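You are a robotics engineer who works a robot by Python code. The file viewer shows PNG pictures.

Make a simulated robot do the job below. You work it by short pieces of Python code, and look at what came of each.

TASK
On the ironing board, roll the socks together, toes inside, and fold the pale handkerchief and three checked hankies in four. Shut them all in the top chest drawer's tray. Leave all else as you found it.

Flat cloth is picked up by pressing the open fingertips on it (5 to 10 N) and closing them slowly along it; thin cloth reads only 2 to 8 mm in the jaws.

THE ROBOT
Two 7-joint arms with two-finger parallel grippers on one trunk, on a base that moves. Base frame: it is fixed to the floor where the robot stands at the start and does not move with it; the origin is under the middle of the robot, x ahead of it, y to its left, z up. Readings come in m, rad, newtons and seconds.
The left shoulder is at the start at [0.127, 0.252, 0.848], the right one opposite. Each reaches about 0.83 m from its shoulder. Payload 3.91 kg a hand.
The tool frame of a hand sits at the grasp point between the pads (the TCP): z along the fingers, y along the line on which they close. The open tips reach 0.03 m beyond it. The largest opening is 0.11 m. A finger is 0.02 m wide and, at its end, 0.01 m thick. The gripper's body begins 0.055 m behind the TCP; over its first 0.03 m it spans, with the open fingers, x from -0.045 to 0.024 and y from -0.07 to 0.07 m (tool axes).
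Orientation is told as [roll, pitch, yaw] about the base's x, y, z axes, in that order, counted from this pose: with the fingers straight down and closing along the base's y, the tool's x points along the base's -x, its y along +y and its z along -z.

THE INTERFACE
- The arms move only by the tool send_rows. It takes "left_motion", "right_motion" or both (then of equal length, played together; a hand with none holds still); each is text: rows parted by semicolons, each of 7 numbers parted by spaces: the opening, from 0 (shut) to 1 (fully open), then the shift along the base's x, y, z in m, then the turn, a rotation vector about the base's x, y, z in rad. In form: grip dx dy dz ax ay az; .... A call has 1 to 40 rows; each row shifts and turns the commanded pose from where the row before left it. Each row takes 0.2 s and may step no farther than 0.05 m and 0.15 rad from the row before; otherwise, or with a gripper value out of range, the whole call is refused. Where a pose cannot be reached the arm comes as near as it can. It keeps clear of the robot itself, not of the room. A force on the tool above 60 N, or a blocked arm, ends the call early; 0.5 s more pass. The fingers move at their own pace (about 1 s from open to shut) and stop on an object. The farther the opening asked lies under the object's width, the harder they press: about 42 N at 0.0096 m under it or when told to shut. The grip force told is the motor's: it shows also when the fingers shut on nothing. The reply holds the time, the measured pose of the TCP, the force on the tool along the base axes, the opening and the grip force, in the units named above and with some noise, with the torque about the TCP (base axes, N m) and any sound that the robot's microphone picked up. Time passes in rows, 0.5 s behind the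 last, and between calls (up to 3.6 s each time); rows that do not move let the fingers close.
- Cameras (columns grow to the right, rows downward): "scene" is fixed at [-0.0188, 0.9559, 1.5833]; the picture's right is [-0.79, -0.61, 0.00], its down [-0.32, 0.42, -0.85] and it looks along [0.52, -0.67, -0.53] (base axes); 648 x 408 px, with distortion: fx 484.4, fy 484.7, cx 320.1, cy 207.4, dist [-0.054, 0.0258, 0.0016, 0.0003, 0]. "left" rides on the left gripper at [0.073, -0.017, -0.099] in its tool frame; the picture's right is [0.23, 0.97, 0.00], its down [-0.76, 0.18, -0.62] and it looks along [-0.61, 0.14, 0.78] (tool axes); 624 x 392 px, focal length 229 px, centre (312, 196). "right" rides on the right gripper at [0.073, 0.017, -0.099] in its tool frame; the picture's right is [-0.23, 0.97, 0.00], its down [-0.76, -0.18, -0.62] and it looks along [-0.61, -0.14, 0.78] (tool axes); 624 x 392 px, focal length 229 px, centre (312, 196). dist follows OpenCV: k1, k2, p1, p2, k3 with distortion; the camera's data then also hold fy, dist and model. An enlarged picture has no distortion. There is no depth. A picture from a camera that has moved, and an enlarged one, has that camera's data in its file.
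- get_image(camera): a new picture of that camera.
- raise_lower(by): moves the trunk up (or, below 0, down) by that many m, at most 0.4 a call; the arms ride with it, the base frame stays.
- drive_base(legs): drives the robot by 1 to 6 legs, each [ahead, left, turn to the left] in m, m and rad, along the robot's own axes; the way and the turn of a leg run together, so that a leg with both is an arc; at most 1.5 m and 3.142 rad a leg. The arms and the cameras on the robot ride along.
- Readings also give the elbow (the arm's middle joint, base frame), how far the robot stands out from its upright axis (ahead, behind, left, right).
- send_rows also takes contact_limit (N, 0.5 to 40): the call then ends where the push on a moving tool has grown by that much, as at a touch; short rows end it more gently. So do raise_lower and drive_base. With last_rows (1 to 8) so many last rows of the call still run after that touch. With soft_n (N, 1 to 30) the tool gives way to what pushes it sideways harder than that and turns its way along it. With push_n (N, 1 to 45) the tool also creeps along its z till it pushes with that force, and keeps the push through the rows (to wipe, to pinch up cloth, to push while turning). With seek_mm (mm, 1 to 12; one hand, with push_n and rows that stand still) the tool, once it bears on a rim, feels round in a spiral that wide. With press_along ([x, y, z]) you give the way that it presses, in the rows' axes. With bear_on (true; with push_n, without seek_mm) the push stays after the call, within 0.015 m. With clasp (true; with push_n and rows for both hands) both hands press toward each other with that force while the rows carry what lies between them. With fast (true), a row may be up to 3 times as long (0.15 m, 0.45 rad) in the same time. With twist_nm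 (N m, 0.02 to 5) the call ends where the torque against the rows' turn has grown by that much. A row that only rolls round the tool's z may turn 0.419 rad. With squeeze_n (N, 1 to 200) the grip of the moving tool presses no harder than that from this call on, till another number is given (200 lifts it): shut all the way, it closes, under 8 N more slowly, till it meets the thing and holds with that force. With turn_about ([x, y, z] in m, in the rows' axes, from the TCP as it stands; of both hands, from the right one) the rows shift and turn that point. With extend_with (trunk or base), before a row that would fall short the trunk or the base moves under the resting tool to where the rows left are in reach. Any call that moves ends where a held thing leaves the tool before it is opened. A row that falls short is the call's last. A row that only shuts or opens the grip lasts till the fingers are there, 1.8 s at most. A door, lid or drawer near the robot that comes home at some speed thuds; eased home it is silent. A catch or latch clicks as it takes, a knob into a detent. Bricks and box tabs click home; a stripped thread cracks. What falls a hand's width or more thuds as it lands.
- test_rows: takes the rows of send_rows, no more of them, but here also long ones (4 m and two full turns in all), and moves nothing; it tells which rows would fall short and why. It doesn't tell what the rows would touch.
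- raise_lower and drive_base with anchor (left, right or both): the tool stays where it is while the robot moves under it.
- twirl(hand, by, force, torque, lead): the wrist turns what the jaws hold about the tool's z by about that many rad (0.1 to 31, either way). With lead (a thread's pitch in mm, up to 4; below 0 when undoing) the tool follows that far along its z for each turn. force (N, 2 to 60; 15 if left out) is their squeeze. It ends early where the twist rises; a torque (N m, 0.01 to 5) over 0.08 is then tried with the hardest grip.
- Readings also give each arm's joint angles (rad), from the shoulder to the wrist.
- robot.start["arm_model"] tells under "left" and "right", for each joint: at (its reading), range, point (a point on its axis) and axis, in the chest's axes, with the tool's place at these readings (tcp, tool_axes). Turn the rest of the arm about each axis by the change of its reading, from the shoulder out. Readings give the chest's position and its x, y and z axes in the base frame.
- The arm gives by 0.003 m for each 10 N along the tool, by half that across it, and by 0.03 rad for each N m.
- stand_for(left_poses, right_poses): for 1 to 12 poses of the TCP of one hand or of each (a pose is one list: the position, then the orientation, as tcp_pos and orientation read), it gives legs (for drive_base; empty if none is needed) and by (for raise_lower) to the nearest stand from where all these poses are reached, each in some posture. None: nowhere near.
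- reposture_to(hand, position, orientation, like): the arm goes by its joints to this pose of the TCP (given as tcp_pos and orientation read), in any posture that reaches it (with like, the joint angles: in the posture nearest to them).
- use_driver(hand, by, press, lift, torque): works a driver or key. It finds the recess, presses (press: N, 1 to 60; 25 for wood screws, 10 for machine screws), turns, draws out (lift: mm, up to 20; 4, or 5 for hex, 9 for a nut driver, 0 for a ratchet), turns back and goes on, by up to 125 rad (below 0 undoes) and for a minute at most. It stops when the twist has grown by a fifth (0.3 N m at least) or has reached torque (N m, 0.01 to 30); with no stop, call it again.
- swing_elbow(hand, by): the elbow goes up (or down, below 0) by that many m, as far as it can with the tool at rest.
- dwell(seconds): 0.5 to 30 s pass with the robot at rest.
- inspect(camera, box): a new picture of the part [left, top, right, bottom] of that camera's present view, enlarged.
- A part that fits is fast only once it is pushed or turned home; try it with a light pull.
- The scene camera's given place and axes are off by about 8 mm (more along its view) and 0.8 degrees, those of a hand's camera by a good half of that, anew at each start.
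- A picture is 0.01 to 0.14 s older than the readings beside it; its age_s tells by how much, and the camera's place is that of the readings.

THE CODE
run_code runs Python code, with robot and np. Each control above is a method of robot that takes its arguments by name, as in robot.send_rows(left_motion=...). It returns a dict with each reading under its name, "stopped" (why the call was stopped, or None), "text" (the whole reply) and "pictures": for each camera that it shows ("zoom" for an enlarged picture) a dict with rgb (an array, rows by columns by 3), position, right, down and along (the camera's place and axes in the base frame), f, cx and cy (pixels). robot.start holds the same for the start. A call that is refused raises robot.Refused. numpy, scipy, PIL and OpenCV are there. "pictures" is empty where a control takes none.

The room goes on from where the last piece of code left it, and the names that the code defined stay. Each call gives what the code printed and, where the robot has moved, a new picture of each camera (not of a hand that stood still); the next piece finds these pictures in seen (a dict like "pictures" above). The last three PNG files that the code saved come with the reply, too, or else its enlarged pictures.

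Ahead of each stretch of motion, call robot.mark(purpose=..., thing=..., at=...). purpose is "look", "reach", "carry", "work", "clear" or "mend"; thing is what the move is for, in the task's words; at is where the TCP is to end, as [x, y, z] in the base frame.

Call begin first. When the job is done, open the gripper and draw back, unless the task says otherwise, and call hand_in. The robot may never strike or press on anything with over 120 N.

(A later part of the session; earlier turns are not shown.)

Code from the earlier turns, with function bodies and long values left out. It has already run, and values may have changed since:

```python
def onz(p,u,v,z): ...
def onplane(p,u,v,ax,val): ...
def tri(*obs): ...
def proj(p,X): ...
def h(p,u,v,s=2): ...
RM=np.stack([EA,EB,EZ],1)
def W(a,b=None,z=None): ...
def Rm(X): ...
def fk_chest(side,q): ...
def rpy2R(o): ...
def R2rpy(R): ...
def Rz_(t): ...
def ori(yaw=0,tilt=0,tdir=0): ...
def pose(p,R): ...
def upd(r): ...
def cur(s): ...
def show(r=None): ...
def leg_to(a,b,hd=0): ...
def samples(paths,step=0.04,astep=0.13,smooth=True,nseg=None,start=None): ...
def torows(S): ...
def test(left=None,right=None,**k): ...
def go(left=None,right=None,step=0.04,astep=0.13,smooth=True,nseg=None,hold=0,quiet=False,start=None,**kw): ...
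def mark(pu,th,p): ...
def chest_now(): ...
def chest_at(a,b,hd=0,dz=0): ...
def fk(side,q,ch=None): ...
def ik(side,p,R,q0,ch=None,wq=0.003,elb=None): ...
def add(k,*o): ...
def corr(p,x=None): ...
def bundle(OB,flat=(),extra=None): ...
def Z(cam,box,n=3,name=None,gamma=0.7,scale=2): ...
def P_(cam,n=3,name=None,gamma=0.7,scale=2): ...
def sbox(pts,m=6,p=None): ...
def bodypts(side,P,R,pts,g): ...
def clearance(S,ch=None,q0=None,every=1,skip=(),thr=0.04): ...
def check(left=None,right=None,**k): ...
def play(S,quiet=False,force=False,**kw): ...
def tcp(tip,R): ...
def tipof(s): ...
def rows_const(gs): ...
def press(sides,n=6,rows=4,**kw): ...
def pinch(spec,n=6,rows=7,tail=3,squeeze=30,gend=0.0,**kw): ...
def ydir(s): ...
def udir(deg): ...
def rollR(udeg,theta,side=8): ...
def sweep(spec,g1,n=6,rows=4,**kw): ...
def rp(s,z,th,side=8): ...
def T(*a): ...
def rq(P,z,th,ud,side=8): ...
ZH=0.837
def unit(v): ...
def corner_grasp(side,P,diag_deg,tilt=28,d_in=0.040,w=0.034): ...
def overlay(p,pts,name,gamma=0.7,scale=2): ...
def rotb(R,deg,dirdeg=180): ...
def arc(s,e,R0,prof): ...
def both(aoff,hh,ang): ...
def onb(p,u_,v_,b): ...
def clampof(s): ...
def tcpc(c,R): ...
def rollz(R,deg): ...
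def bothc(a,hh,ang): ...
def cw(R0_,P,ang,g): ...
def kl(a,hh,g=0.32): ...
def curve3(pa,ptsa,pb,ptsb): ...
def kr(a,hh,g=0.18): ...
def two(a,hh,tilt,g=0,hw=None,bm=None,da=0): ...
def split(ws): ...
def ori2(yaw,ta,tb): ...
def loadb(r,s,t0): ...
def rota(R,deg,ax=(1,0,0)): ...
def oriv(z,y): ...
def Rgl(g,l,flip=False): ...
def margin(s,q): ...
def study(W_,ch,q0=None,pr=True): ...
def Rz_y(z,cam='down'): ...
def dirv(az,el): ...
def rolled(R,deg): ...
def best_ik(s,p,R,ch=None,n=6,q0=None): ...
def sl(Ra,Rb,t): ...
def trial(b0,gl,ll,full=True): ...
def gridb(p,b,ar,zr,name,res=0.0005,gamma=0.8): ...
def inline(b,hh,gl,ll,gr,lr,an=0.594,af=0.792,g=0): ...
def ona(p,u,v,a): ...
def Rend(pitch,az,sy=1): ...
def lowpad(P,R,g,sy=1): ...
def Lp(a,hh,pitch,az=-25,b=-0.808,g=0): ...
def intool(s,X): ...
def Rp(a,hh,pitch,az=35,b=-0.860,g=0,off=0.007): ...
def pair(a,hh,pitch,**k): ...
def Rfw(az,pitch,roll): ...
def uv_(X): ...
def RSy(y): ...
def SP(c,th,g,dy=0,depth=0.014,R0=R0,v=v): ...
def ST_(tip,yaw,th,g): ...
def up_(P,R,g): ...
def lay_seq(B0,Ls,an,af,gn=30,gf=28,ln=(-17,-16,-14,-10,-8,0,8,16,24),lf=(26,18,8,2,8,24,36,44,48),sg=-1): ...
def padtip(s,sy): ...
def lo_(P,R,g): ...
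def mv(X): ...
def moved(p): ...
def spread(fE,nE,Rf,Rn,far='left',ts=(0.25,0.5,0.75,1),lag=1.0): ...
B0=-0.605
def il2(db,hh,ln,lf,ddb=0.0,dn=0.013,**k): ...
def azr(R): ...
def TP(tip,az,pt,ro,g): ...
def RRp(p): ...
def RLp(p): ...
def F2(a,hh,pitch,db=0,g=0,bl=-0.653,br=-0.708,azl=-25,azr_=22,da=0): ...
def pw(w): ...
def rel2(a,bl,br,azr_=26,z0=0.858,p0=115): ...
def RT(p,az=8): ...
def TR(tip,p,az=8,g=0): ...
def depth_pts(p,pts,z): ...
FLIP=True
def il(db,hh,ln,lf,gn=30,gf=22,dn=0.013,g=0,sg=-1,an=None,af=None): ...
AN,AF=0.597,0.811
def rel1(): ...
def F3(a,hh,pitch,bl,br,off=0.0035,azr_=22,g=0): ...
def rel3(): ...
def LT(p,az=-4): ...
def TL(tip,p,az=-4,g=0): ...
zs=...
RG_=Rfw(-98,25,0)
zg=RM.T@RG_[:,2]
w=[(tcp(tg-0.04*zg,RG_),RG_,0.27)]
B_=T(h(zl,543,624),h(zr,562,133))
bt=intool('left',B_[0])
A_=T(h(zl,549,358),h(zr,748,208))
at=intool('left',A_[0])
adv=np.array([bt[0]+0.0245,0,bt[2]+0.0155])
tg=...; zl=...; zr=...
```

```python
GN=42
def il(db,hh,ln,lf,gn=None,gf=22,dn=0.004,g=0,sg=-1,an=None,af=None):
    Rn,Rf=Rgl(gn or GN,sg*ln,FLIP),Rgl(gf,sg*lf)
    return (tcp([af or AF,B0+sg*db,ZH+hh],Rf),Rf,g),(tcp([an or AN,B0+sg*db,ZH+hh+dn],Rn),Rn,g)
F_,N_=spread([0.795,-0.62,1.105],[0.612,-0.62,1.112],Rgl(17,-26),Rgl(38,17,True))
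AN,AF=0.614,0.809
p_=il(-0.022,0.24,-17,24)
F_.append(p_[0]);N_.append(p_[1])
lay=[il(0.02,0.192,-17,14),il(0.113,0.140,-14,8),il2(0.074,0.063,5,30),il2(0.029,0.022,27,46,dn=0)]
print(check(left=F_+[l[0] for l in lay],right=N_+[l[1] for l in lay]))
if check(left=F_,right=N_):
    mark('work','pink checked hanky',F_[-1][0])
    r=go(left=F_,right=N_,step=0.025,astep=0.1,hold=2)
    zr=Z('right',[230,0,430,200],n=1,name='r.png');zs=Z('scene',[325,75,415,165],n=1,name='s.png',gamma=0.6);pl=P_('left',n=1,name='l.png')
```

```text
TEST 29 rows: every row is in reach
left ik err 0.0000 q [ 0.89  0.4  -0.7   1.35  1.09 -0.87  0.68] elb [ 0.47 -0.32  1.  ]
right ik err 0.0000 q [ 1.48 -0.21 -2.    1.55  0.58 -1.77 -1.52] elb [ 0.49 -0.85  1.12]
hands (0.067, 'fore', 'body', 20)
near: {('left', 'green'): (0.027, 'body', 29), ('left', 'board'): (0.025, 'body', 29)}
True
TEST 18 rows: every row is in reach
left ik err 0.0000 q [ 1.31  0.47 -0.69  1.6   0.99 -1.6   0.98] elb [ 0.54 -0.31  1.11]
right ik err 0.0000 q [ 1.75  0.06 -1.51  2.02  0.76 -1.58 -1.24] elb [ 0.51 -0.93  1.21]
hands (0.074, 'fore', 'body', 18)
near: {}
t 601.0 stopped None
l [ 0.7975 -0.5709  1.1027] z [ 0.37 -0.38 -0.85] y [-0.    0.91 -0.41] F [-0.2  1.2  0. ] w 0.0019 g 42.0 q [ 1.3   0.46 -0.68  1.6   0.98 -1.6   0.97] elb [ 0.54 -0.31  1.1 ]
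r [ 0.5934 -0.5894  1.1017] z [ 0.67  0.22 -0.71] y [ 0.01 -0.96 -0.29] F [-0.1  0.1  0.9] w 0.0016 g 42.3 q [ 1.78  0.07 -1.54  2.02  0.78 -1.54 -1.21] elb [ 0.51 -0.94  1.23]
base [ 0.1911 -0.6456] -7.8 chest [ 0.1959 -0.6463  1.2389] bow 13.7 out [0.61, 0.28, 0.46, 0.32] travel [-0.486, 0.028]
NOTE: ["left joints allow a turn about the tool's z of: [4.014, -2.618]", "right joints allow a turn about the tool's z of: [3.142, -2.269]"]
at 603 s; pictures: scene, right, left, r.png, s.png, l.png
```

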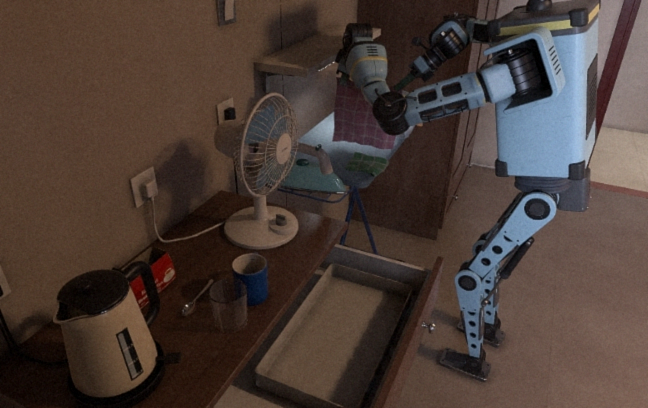

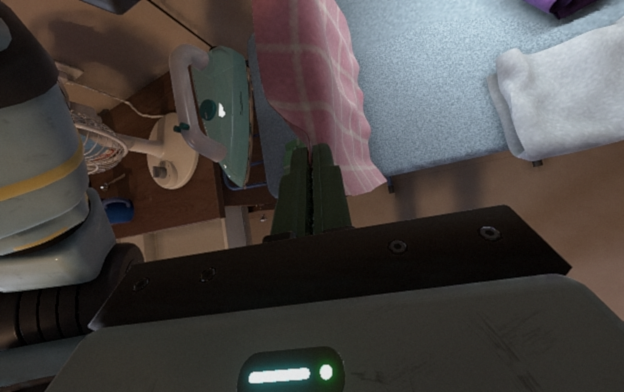

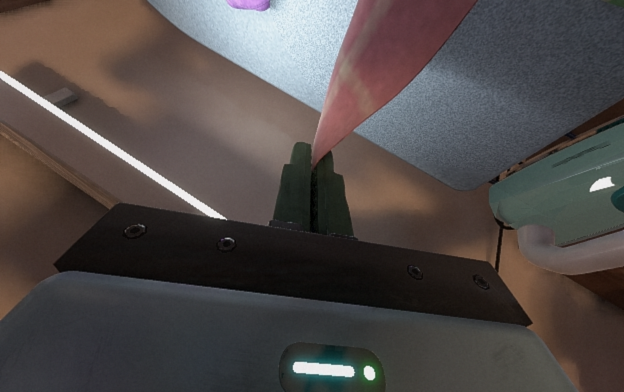

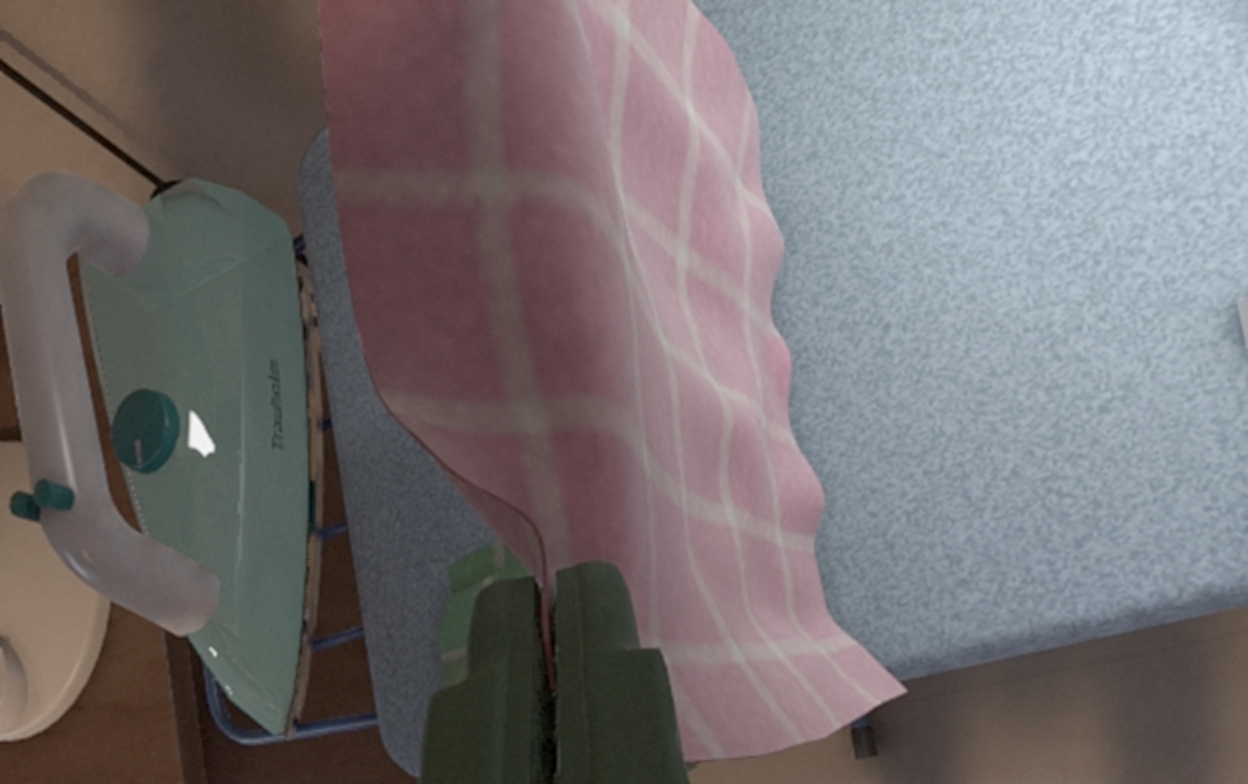

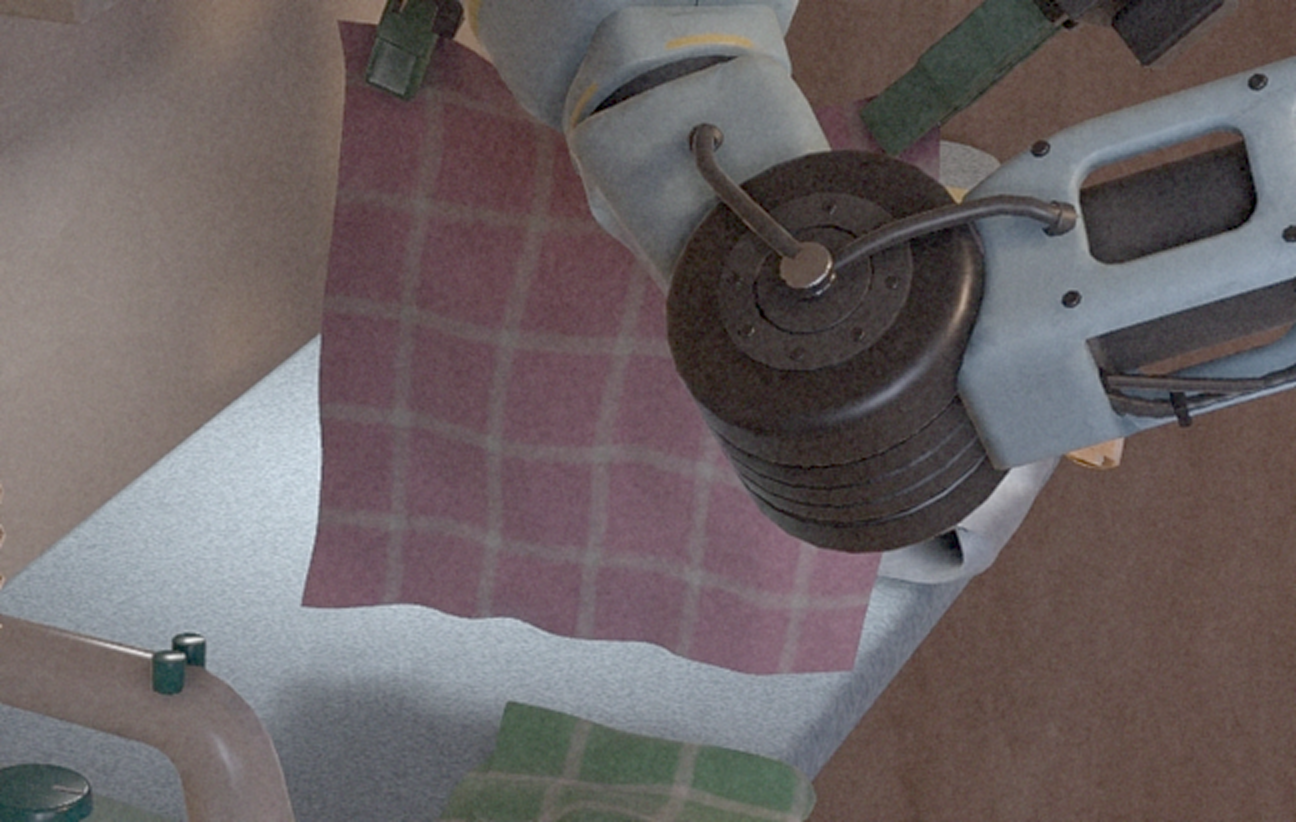

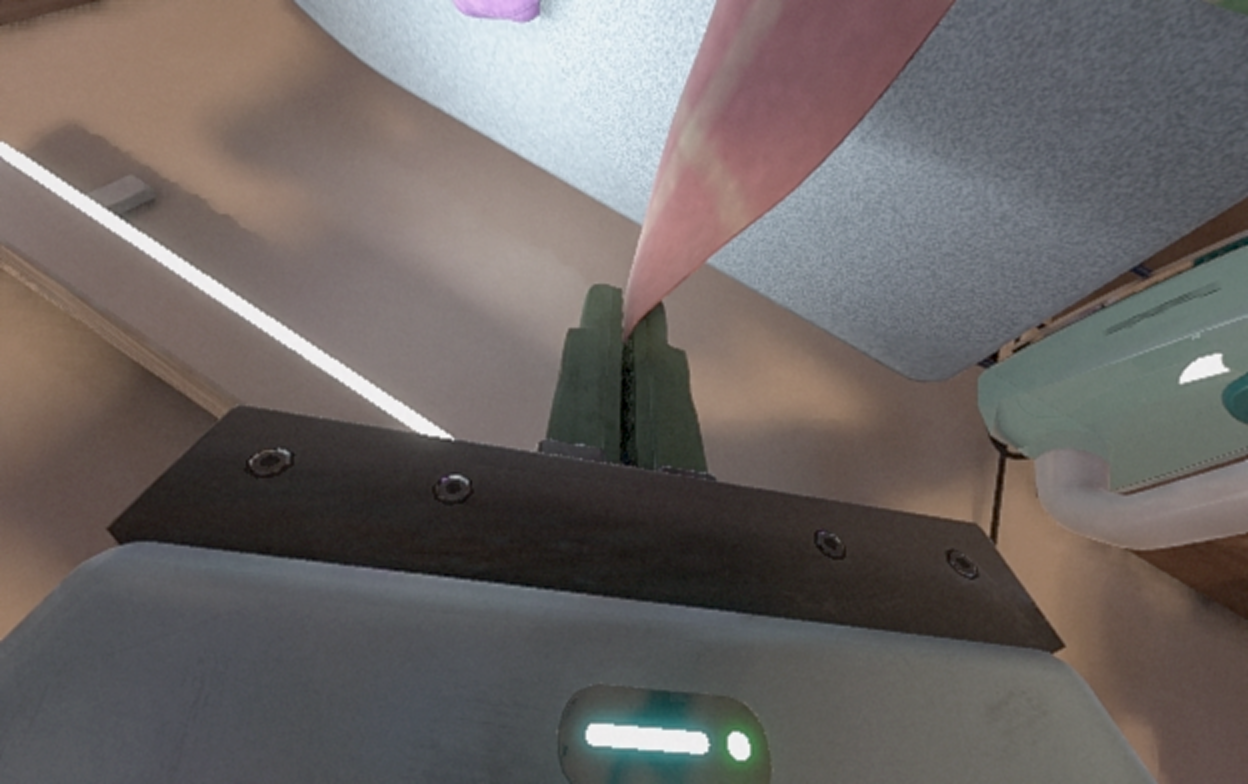

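```python
for nm,a_,b_ in (('near corner',(907,690),(852,668)),('s1',(850,640),(785,672)),('s2',(813,543),(683,657)),('s3',(790,437),(585,637)),('s4',(770,325),(485,617)),('s5',(772,215),(390,603))):
    print(nm,T(h(zr,*a_),h(zs,*b_)))
print('far corner',onb(zs,302/2,605/2,-0.58),onb(zs,302/2,605/2,-0.595),'top far corner',onb(zs,338/2,21/2,-0.574),'top near',onb(zs,940/2,128/2,-0.585))
```

```text
near corner (array([ 0.6144, -0.6214,  0.8516]), [0.0023, 0.0023])
s1 (array([ 0.6374, -0.6053,  0.8518]), [0.002, 0.002])
s2 (array([ 0.6777, -0.5992,  0.8525]), [0.0024, 0.0024])
s3 (array([ 0.7198, -0.5988,  0.8532]), [0.0017, 0.0017])
s4 (array([ 0.7643, -0.5999,  0.8532]), [0.0007, 0.0007])
s5 (array([ 0.8095, -0.6083,  0.8475]), [0.0005, 0.0005])
far corner [ 0.837  -0.58    0.8527] [ 0.8433 -0.595   0.8455] top far corner [ 0.8253 -0.574   1.0955] top near [ 0.5933 -0.585   1.0841]
at 603 s; pictures: none, as the robot has not moved
```

```python
AN,AF=0.603,0.802
P1=[il(-0.016,0.223,-17,22,dn=0.0),il(0.004,0.209,-17,18,dn=0.0),il(0.030,0.199,-17,14,dn=0.0),il(0.056,0.187,-17,10,dn=0.0)]
if check(left=[p[0] for p in P1],right=[p[1] for p in P1]):
    r=go(left=[p[0] for p in P1],right=[p[1] for p in P1],step=0.014,astep=0.08,hold=1)
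    pr=P_('right',n=2,name='r.png');zs=Z('scene',[325,95,415,170],n=2,name='s.png',gamma=0.65);pl=P_('left',n=2,name='l.png')
```

```text
TEST 4 rows: every row is in reach
left ik err 0.0000 q [ 1.37  0.23 -0.91  1.43  0.77 -1.66  1.04] elb [ 0.56 -0.39  1.11]
right ik err 0.0000 q [ 1.7   0.31 -1.67  2.22  0.63 -1.47 -1.18] elb [ 0.49 -1.01  1.2 ]
hands (0.072, 'fore', 'body', 4)
near: {}
t 605.5 stopped None
l [ 0.7904 -0.6564  1.0517] z [ 0.37 -0.16 -0.91] y [ 0.    0.98 -0.17] F [-0.4  1.5  0.2] w 0.0019 g 42.0 q [ 1.37  0.23 -0.91  1.43  0.77 -1.66  1.03] elb [ 0.56 -0.39  1.11]
r [ 0.5829 -0.6673  1.046 ] z [ 0.67  0.22 -0.71] y [-0.   -0.95 -0.3 ] F [0.  0.1 1.2] w 0.0016 g 42.4 q [ 1.7   0.31 -1.66  2.22  0.63 -1.48 -1.18] elb [ 0.49 -1.01  1.2 ]
base [ 0.1911 -0.6456] -7.8 chest [ 0.1959 -0.6465  1.2389] bow 13.7 out [0.62, 0.28, 0.38, 0.39] travel [-0.486, 0.028]
NOTE: ["left joints allow a turn about the tool's z of: [4.189, -2.443]", "right joints allow a turn about the tool's z of: [3.84, -2.793]"]
at 606 s; pictures: scene, right, left, r.png, s.png, l.png
```

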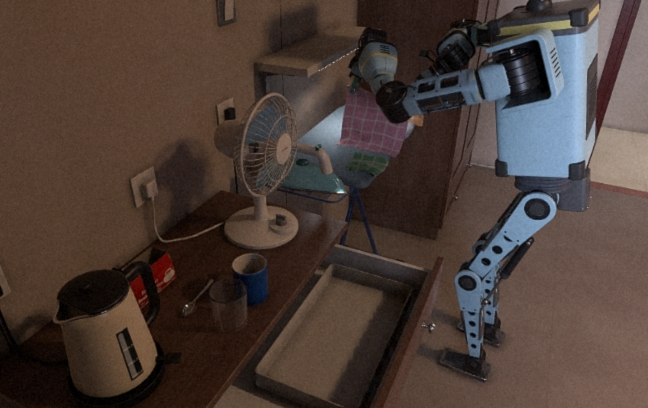

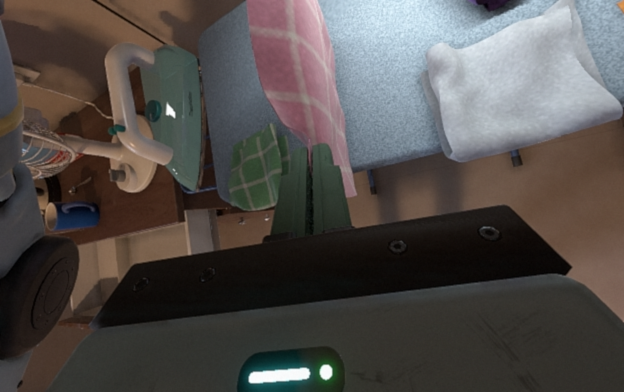

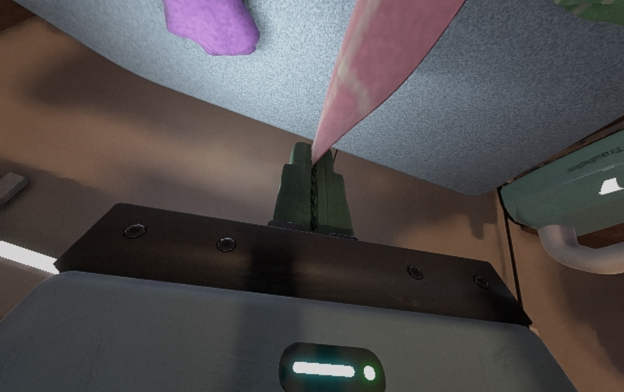

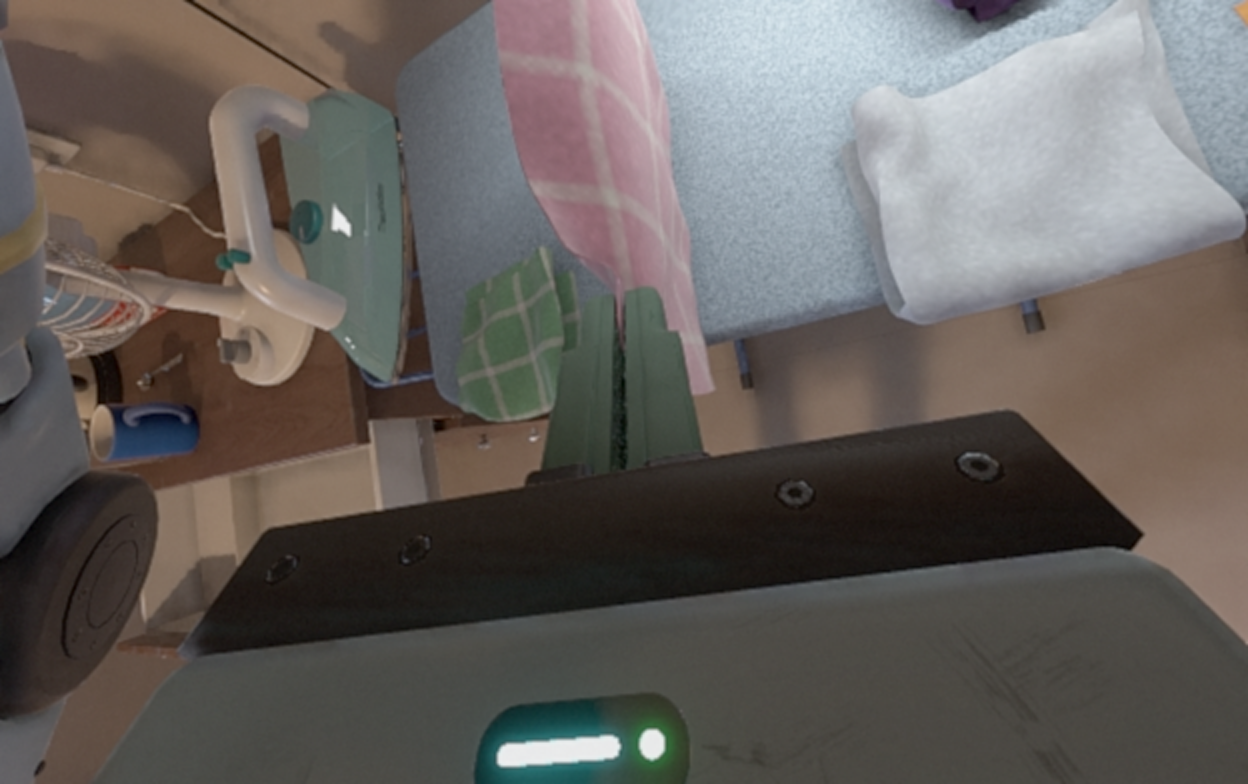

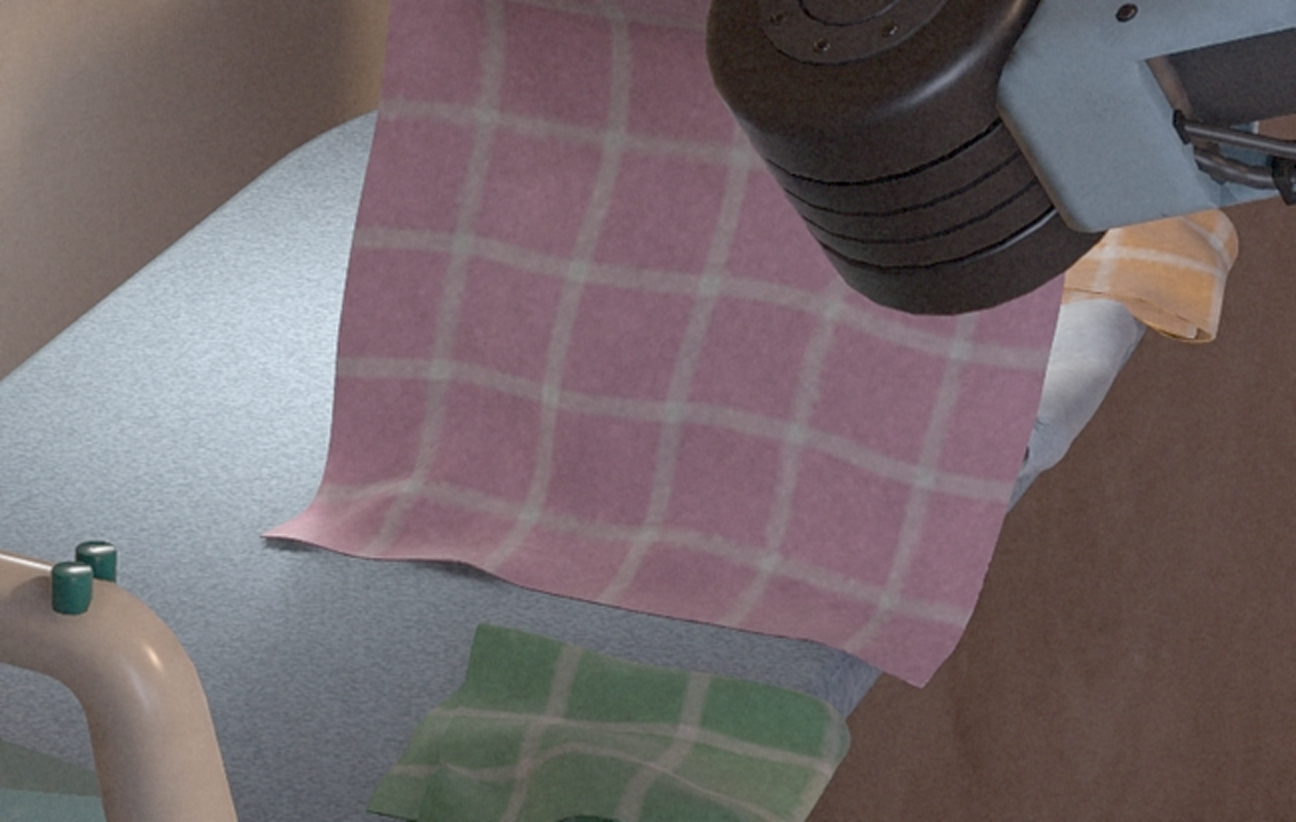

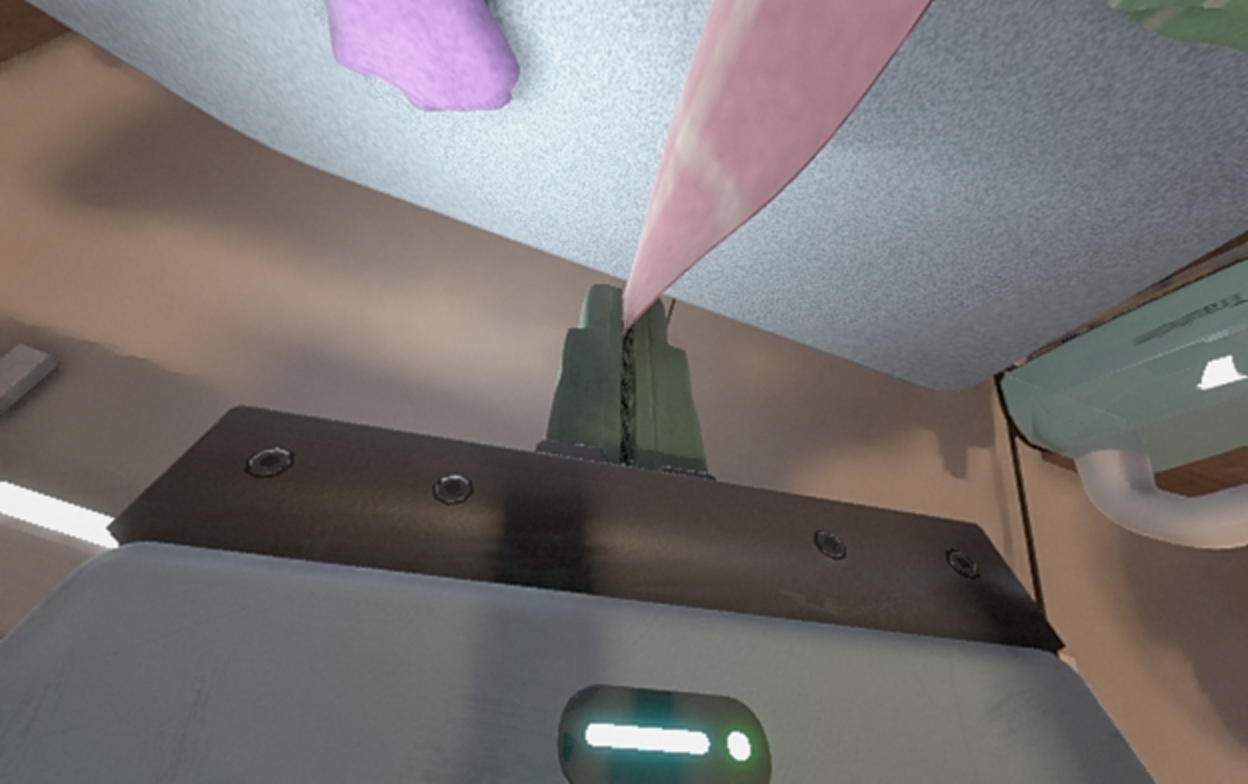

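```python
for u,v in ((262,536),(370,557),(603,602),(722,626),(845,652)): print((u,v),Rm(onz(zs,u/2,v/2,0.834)))
P2=[il(0.080,0.170,-16,9,dn=0.002),il(0.104,0.153,-14,8,dn=0.004,an=0.604,af=0.804),il(0.120,0.138,-13,8,dn=0.004,an=0.606,af=0.806)]
if check(left=[p[0] for p in P2],right=[p[1] for p in P2]):
    r=go(left=[p[0] for p in P2],right=[p[1] for p in P2],step=0.014,astep=0.08,hold=1)
    pr=P_('right',n=2,name='r.png');zs=Z('scene',[325,95,415,170],n=2,name='s.png',gamma=0.65);pl=P_('left',n=2,name='l.png')
```

```text
(262, 536) [ 0.8345 -0.6013  0.834 ]
(370, 557) [ 0.7945 -0.6014  0.834 ]
(603, 602) [ 0.7103 -0.6017  0.834 ]
(722, 626) [ 0.6681 -0.6011  0.834 ]
(845, 652) [ 0.6249 -0.5996  0.834 ]
TEST 3 rows: every row is in reach
left ik err 0.0000 q [ 1.37  0.05 -1.    1.2   0.67 -1.55  1.04] elb [ 0.55 -0.45  1.11]
right ik err 0.0000 q [ 1.66  0.48 -1.78  2.27  0.53 -1.4  -1.25] elb [ 0.47 -1.07  1.18]
hands (0.07, 'fore', 'body', 2)
near: {}
t 608.2 stopped None
l [ 0.7951 -0.7206  1.0025] z [ 0.37 -0.13 -0.92] y [-0.    0.99 -0.14] F [-0.5  1.5  0. ] w 0.0019 g 41.6 q [ 1.37  0.05 -0.99  1.2   0.67 -1.55  1.04] elb [ 0.55 -0.45  1.11]
r [ 0.5866 -0.7303  0.9998] z [ 0.67  0.16 -0.73] y [-0.   -0.98 -0.22] F [0. 0. 1.] w 0.0016 g 41.9 q [ 1.68  0.48 -1.78  2.27  0.53 -1.39 -1.24] elb [ 0.47 -1.07  1.19]
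base [ 0.1911 -0.6456] -7.8 chest [ 0.1964 -0.6466  1.2384] bow 13.8 out [0.63, 0.28, 0.32, 0.44] travel [-0.486, 0.028]
NOTE: ["left joints allow a turn about the tool's z of: [4.189, -2.269]", "right joints allow a turn about the tool's z of: [4.538, -2.793]"]
at 608 s; pictures: scene, right, left, r.png, s.png, l.png
```

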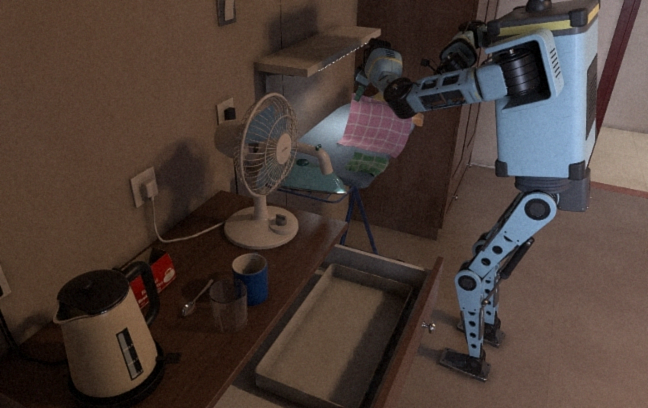

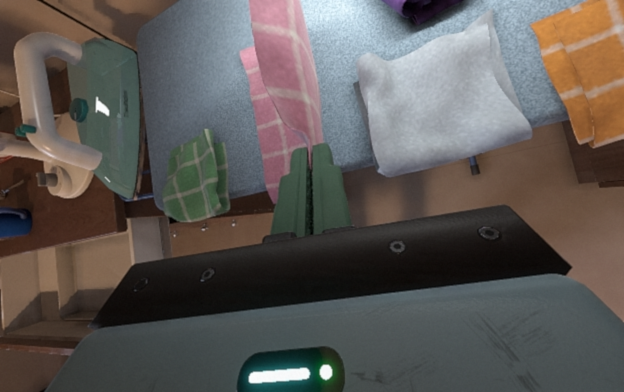

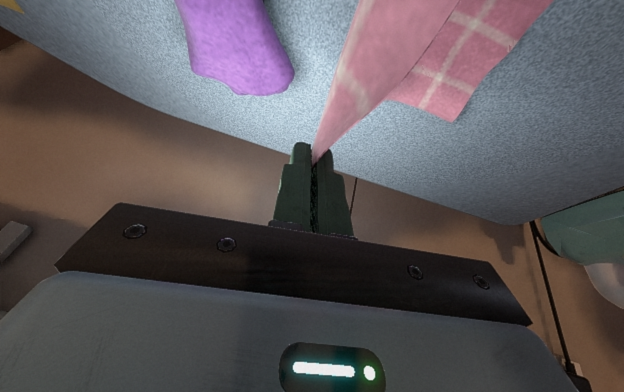

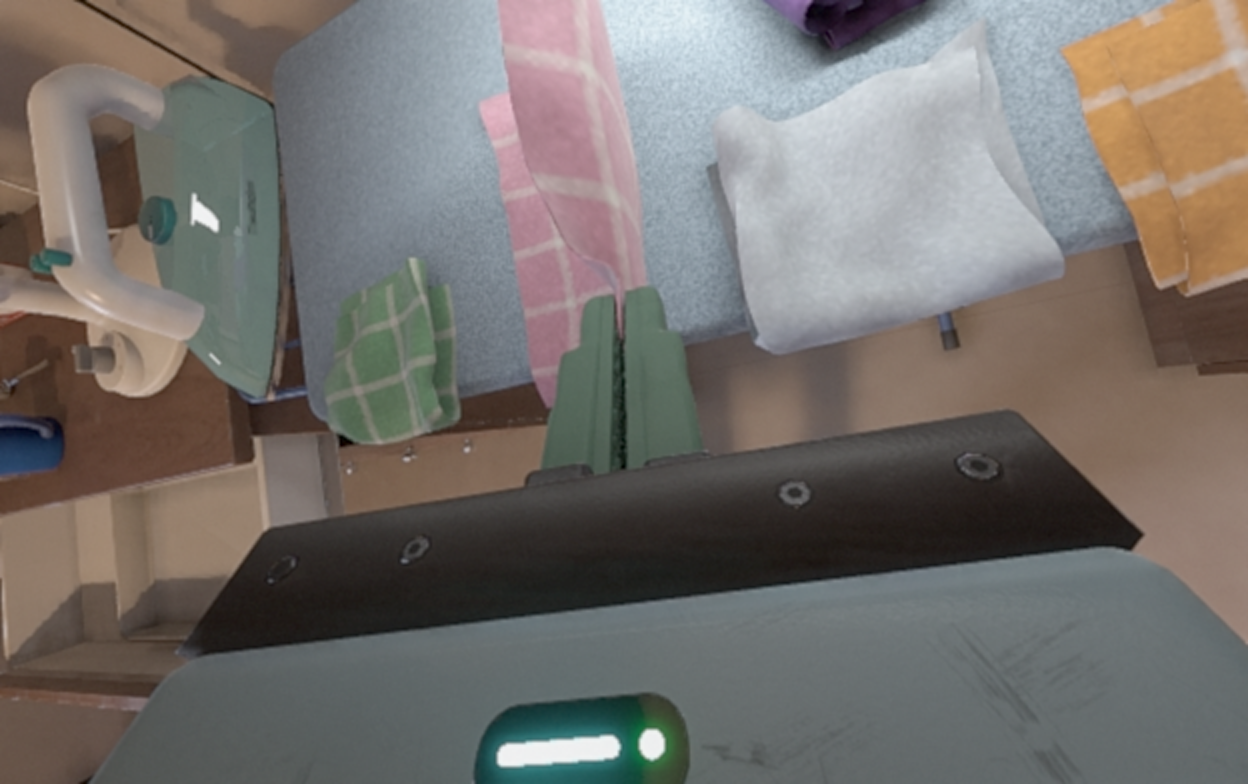

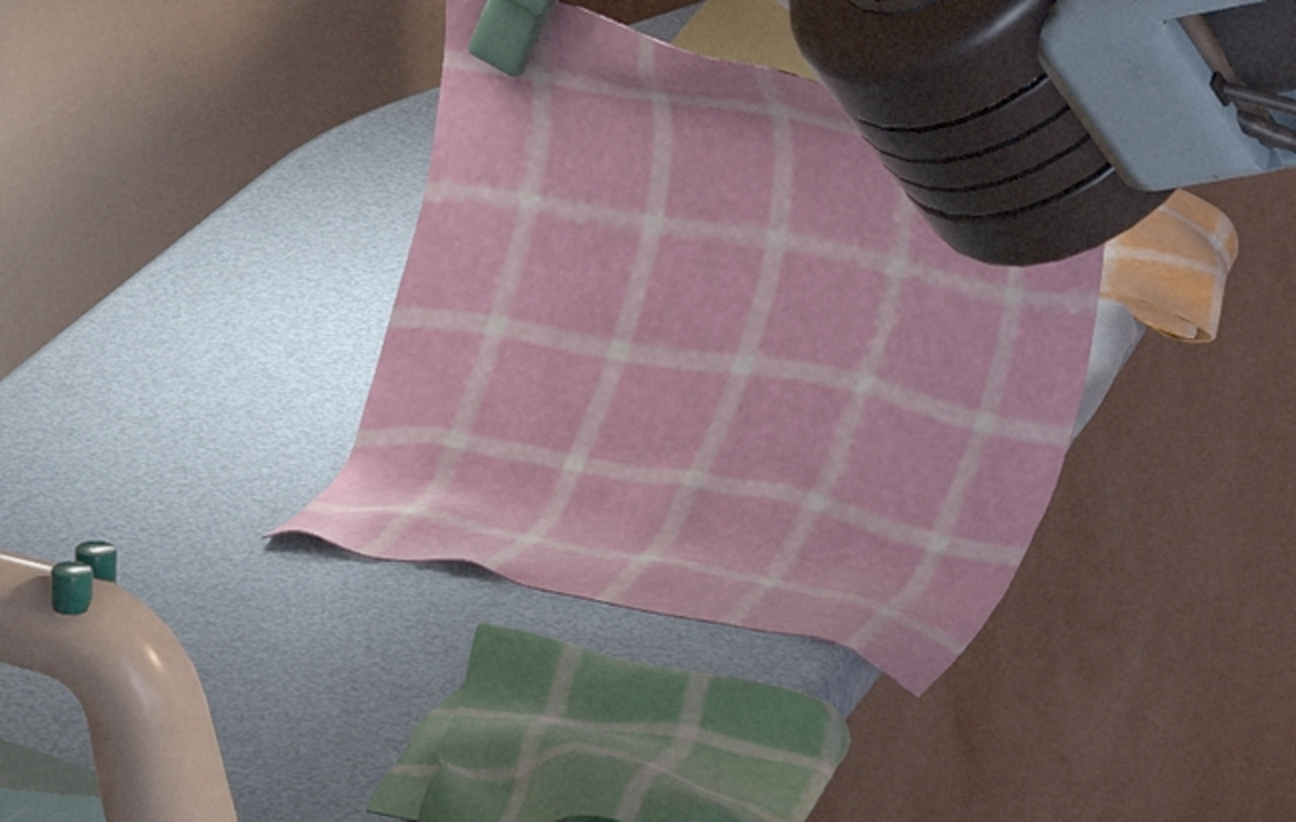

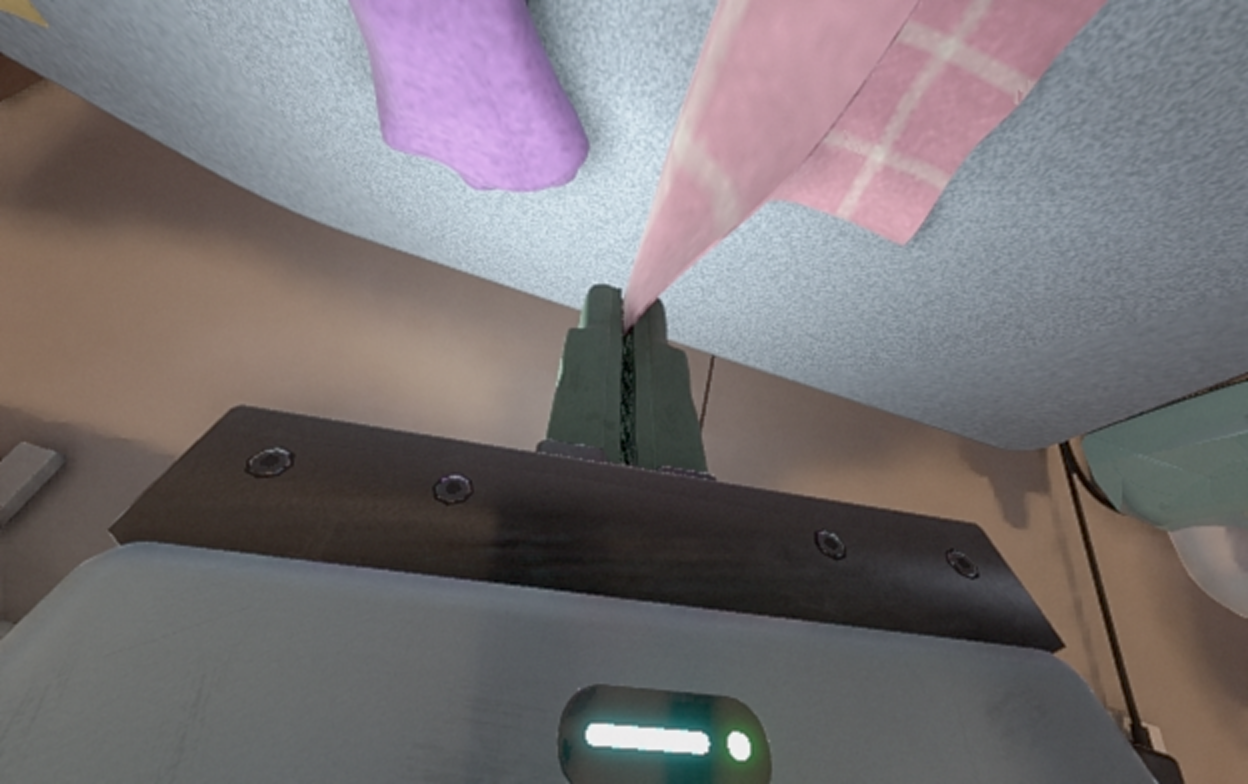

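```python
P3=[il2(0.121,0.122,-11,9,0.0,0.004,an=0.609,af=0.809),il2(0.112,0.105,-9,11,0.0,0.004,an=0.611,af=0.811),il2(0.095,0.085,-4,18,0.0,0.004,an=0.613,af=0.812),il2(0.069,0.063,5,30,0.001,0.003,an=0.613,af=0.812),il2(0.042,0.041,16,40,0.002,0.001,an=0.613,af=0.812),il2(0.022,0.022,27,46,0.002,-0.002,an=0.613,af=0.812)]
if check(left=[p[0] for p in P3],right=[p[1] for p in P3]):
    r=go(left=[p[0] for p in P3],right=[p[1] for p in P3],step=0.016,astep=0.09,hold=1)
    pr=P_('right',n=2,name='r.png');zs=Z('scene',[325,95,415,170],n=2,name='s.png',gamma=0.65);pl=P_('left',n=2,name='l.png')
```

```text
TEST 9 rows: every row is in reach
left ik err 0.0000 q [ 0.88  0.4  -0.67  1.34  1.1  -0.89  0.65] elb [ 0.47 -0.32  1.  ]
right ik err 0.0000 q [ 1.51 -0.23 -2.03  1.54  0.62 -1.75 -1.49] elb [ 0.49 -0.84  1.13]
hands (0.071, 'fore', 'cam', 10)
near: {('left', 'board'): (0.025, 'body', 9), ('left', 'green'): (0.029, 'body', 9), ('left', 'ironbody'): (0.039, 'fore', 9), ('right', 'green'): (0.04, 'body', 9)}
t 611.9 stopped None
l [ 0.8007 -0.6073  0.8787] z [ 0.38 -0.66 -0.65] y [ 0.    0.7  -0.71] F [-1.2  0.8  0. ] w 0.0019 g 42.2 q [ 0.89  0.41 -0.7   1.34  1.09 -0.88  0.67] elb [ 0.47 -0.31  1.  ]
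r [ 0.5929 -0.6191  0.8771] z [ 0.67 -0.34 -0.66] y [-0.   -0.89  0.46] F [ 0.9 -0.   1. ] w 0.0016 g 41.5 q [ 1.51 -0.24 -2.03  1.53  0.62 -1.75 -1.49] elb [ 0.49 -0.84  1.13]
base [ 0.191  -0.6457] -7.8 chest [ 0.1965 -0.6471  1.2384] bow 13.8 out [0.62, 0.28, 0.45, 0.32] travel [-0.486, 0.028]
NOTE: ["left joints allow a turn about the tool's z of: [3.84, -2.793]", "right joints allow a turn about the tool's z of: [3.84, -0.698]"]
at 612 s; pictures: scene, right, left, r.png, s.png, l.png
```

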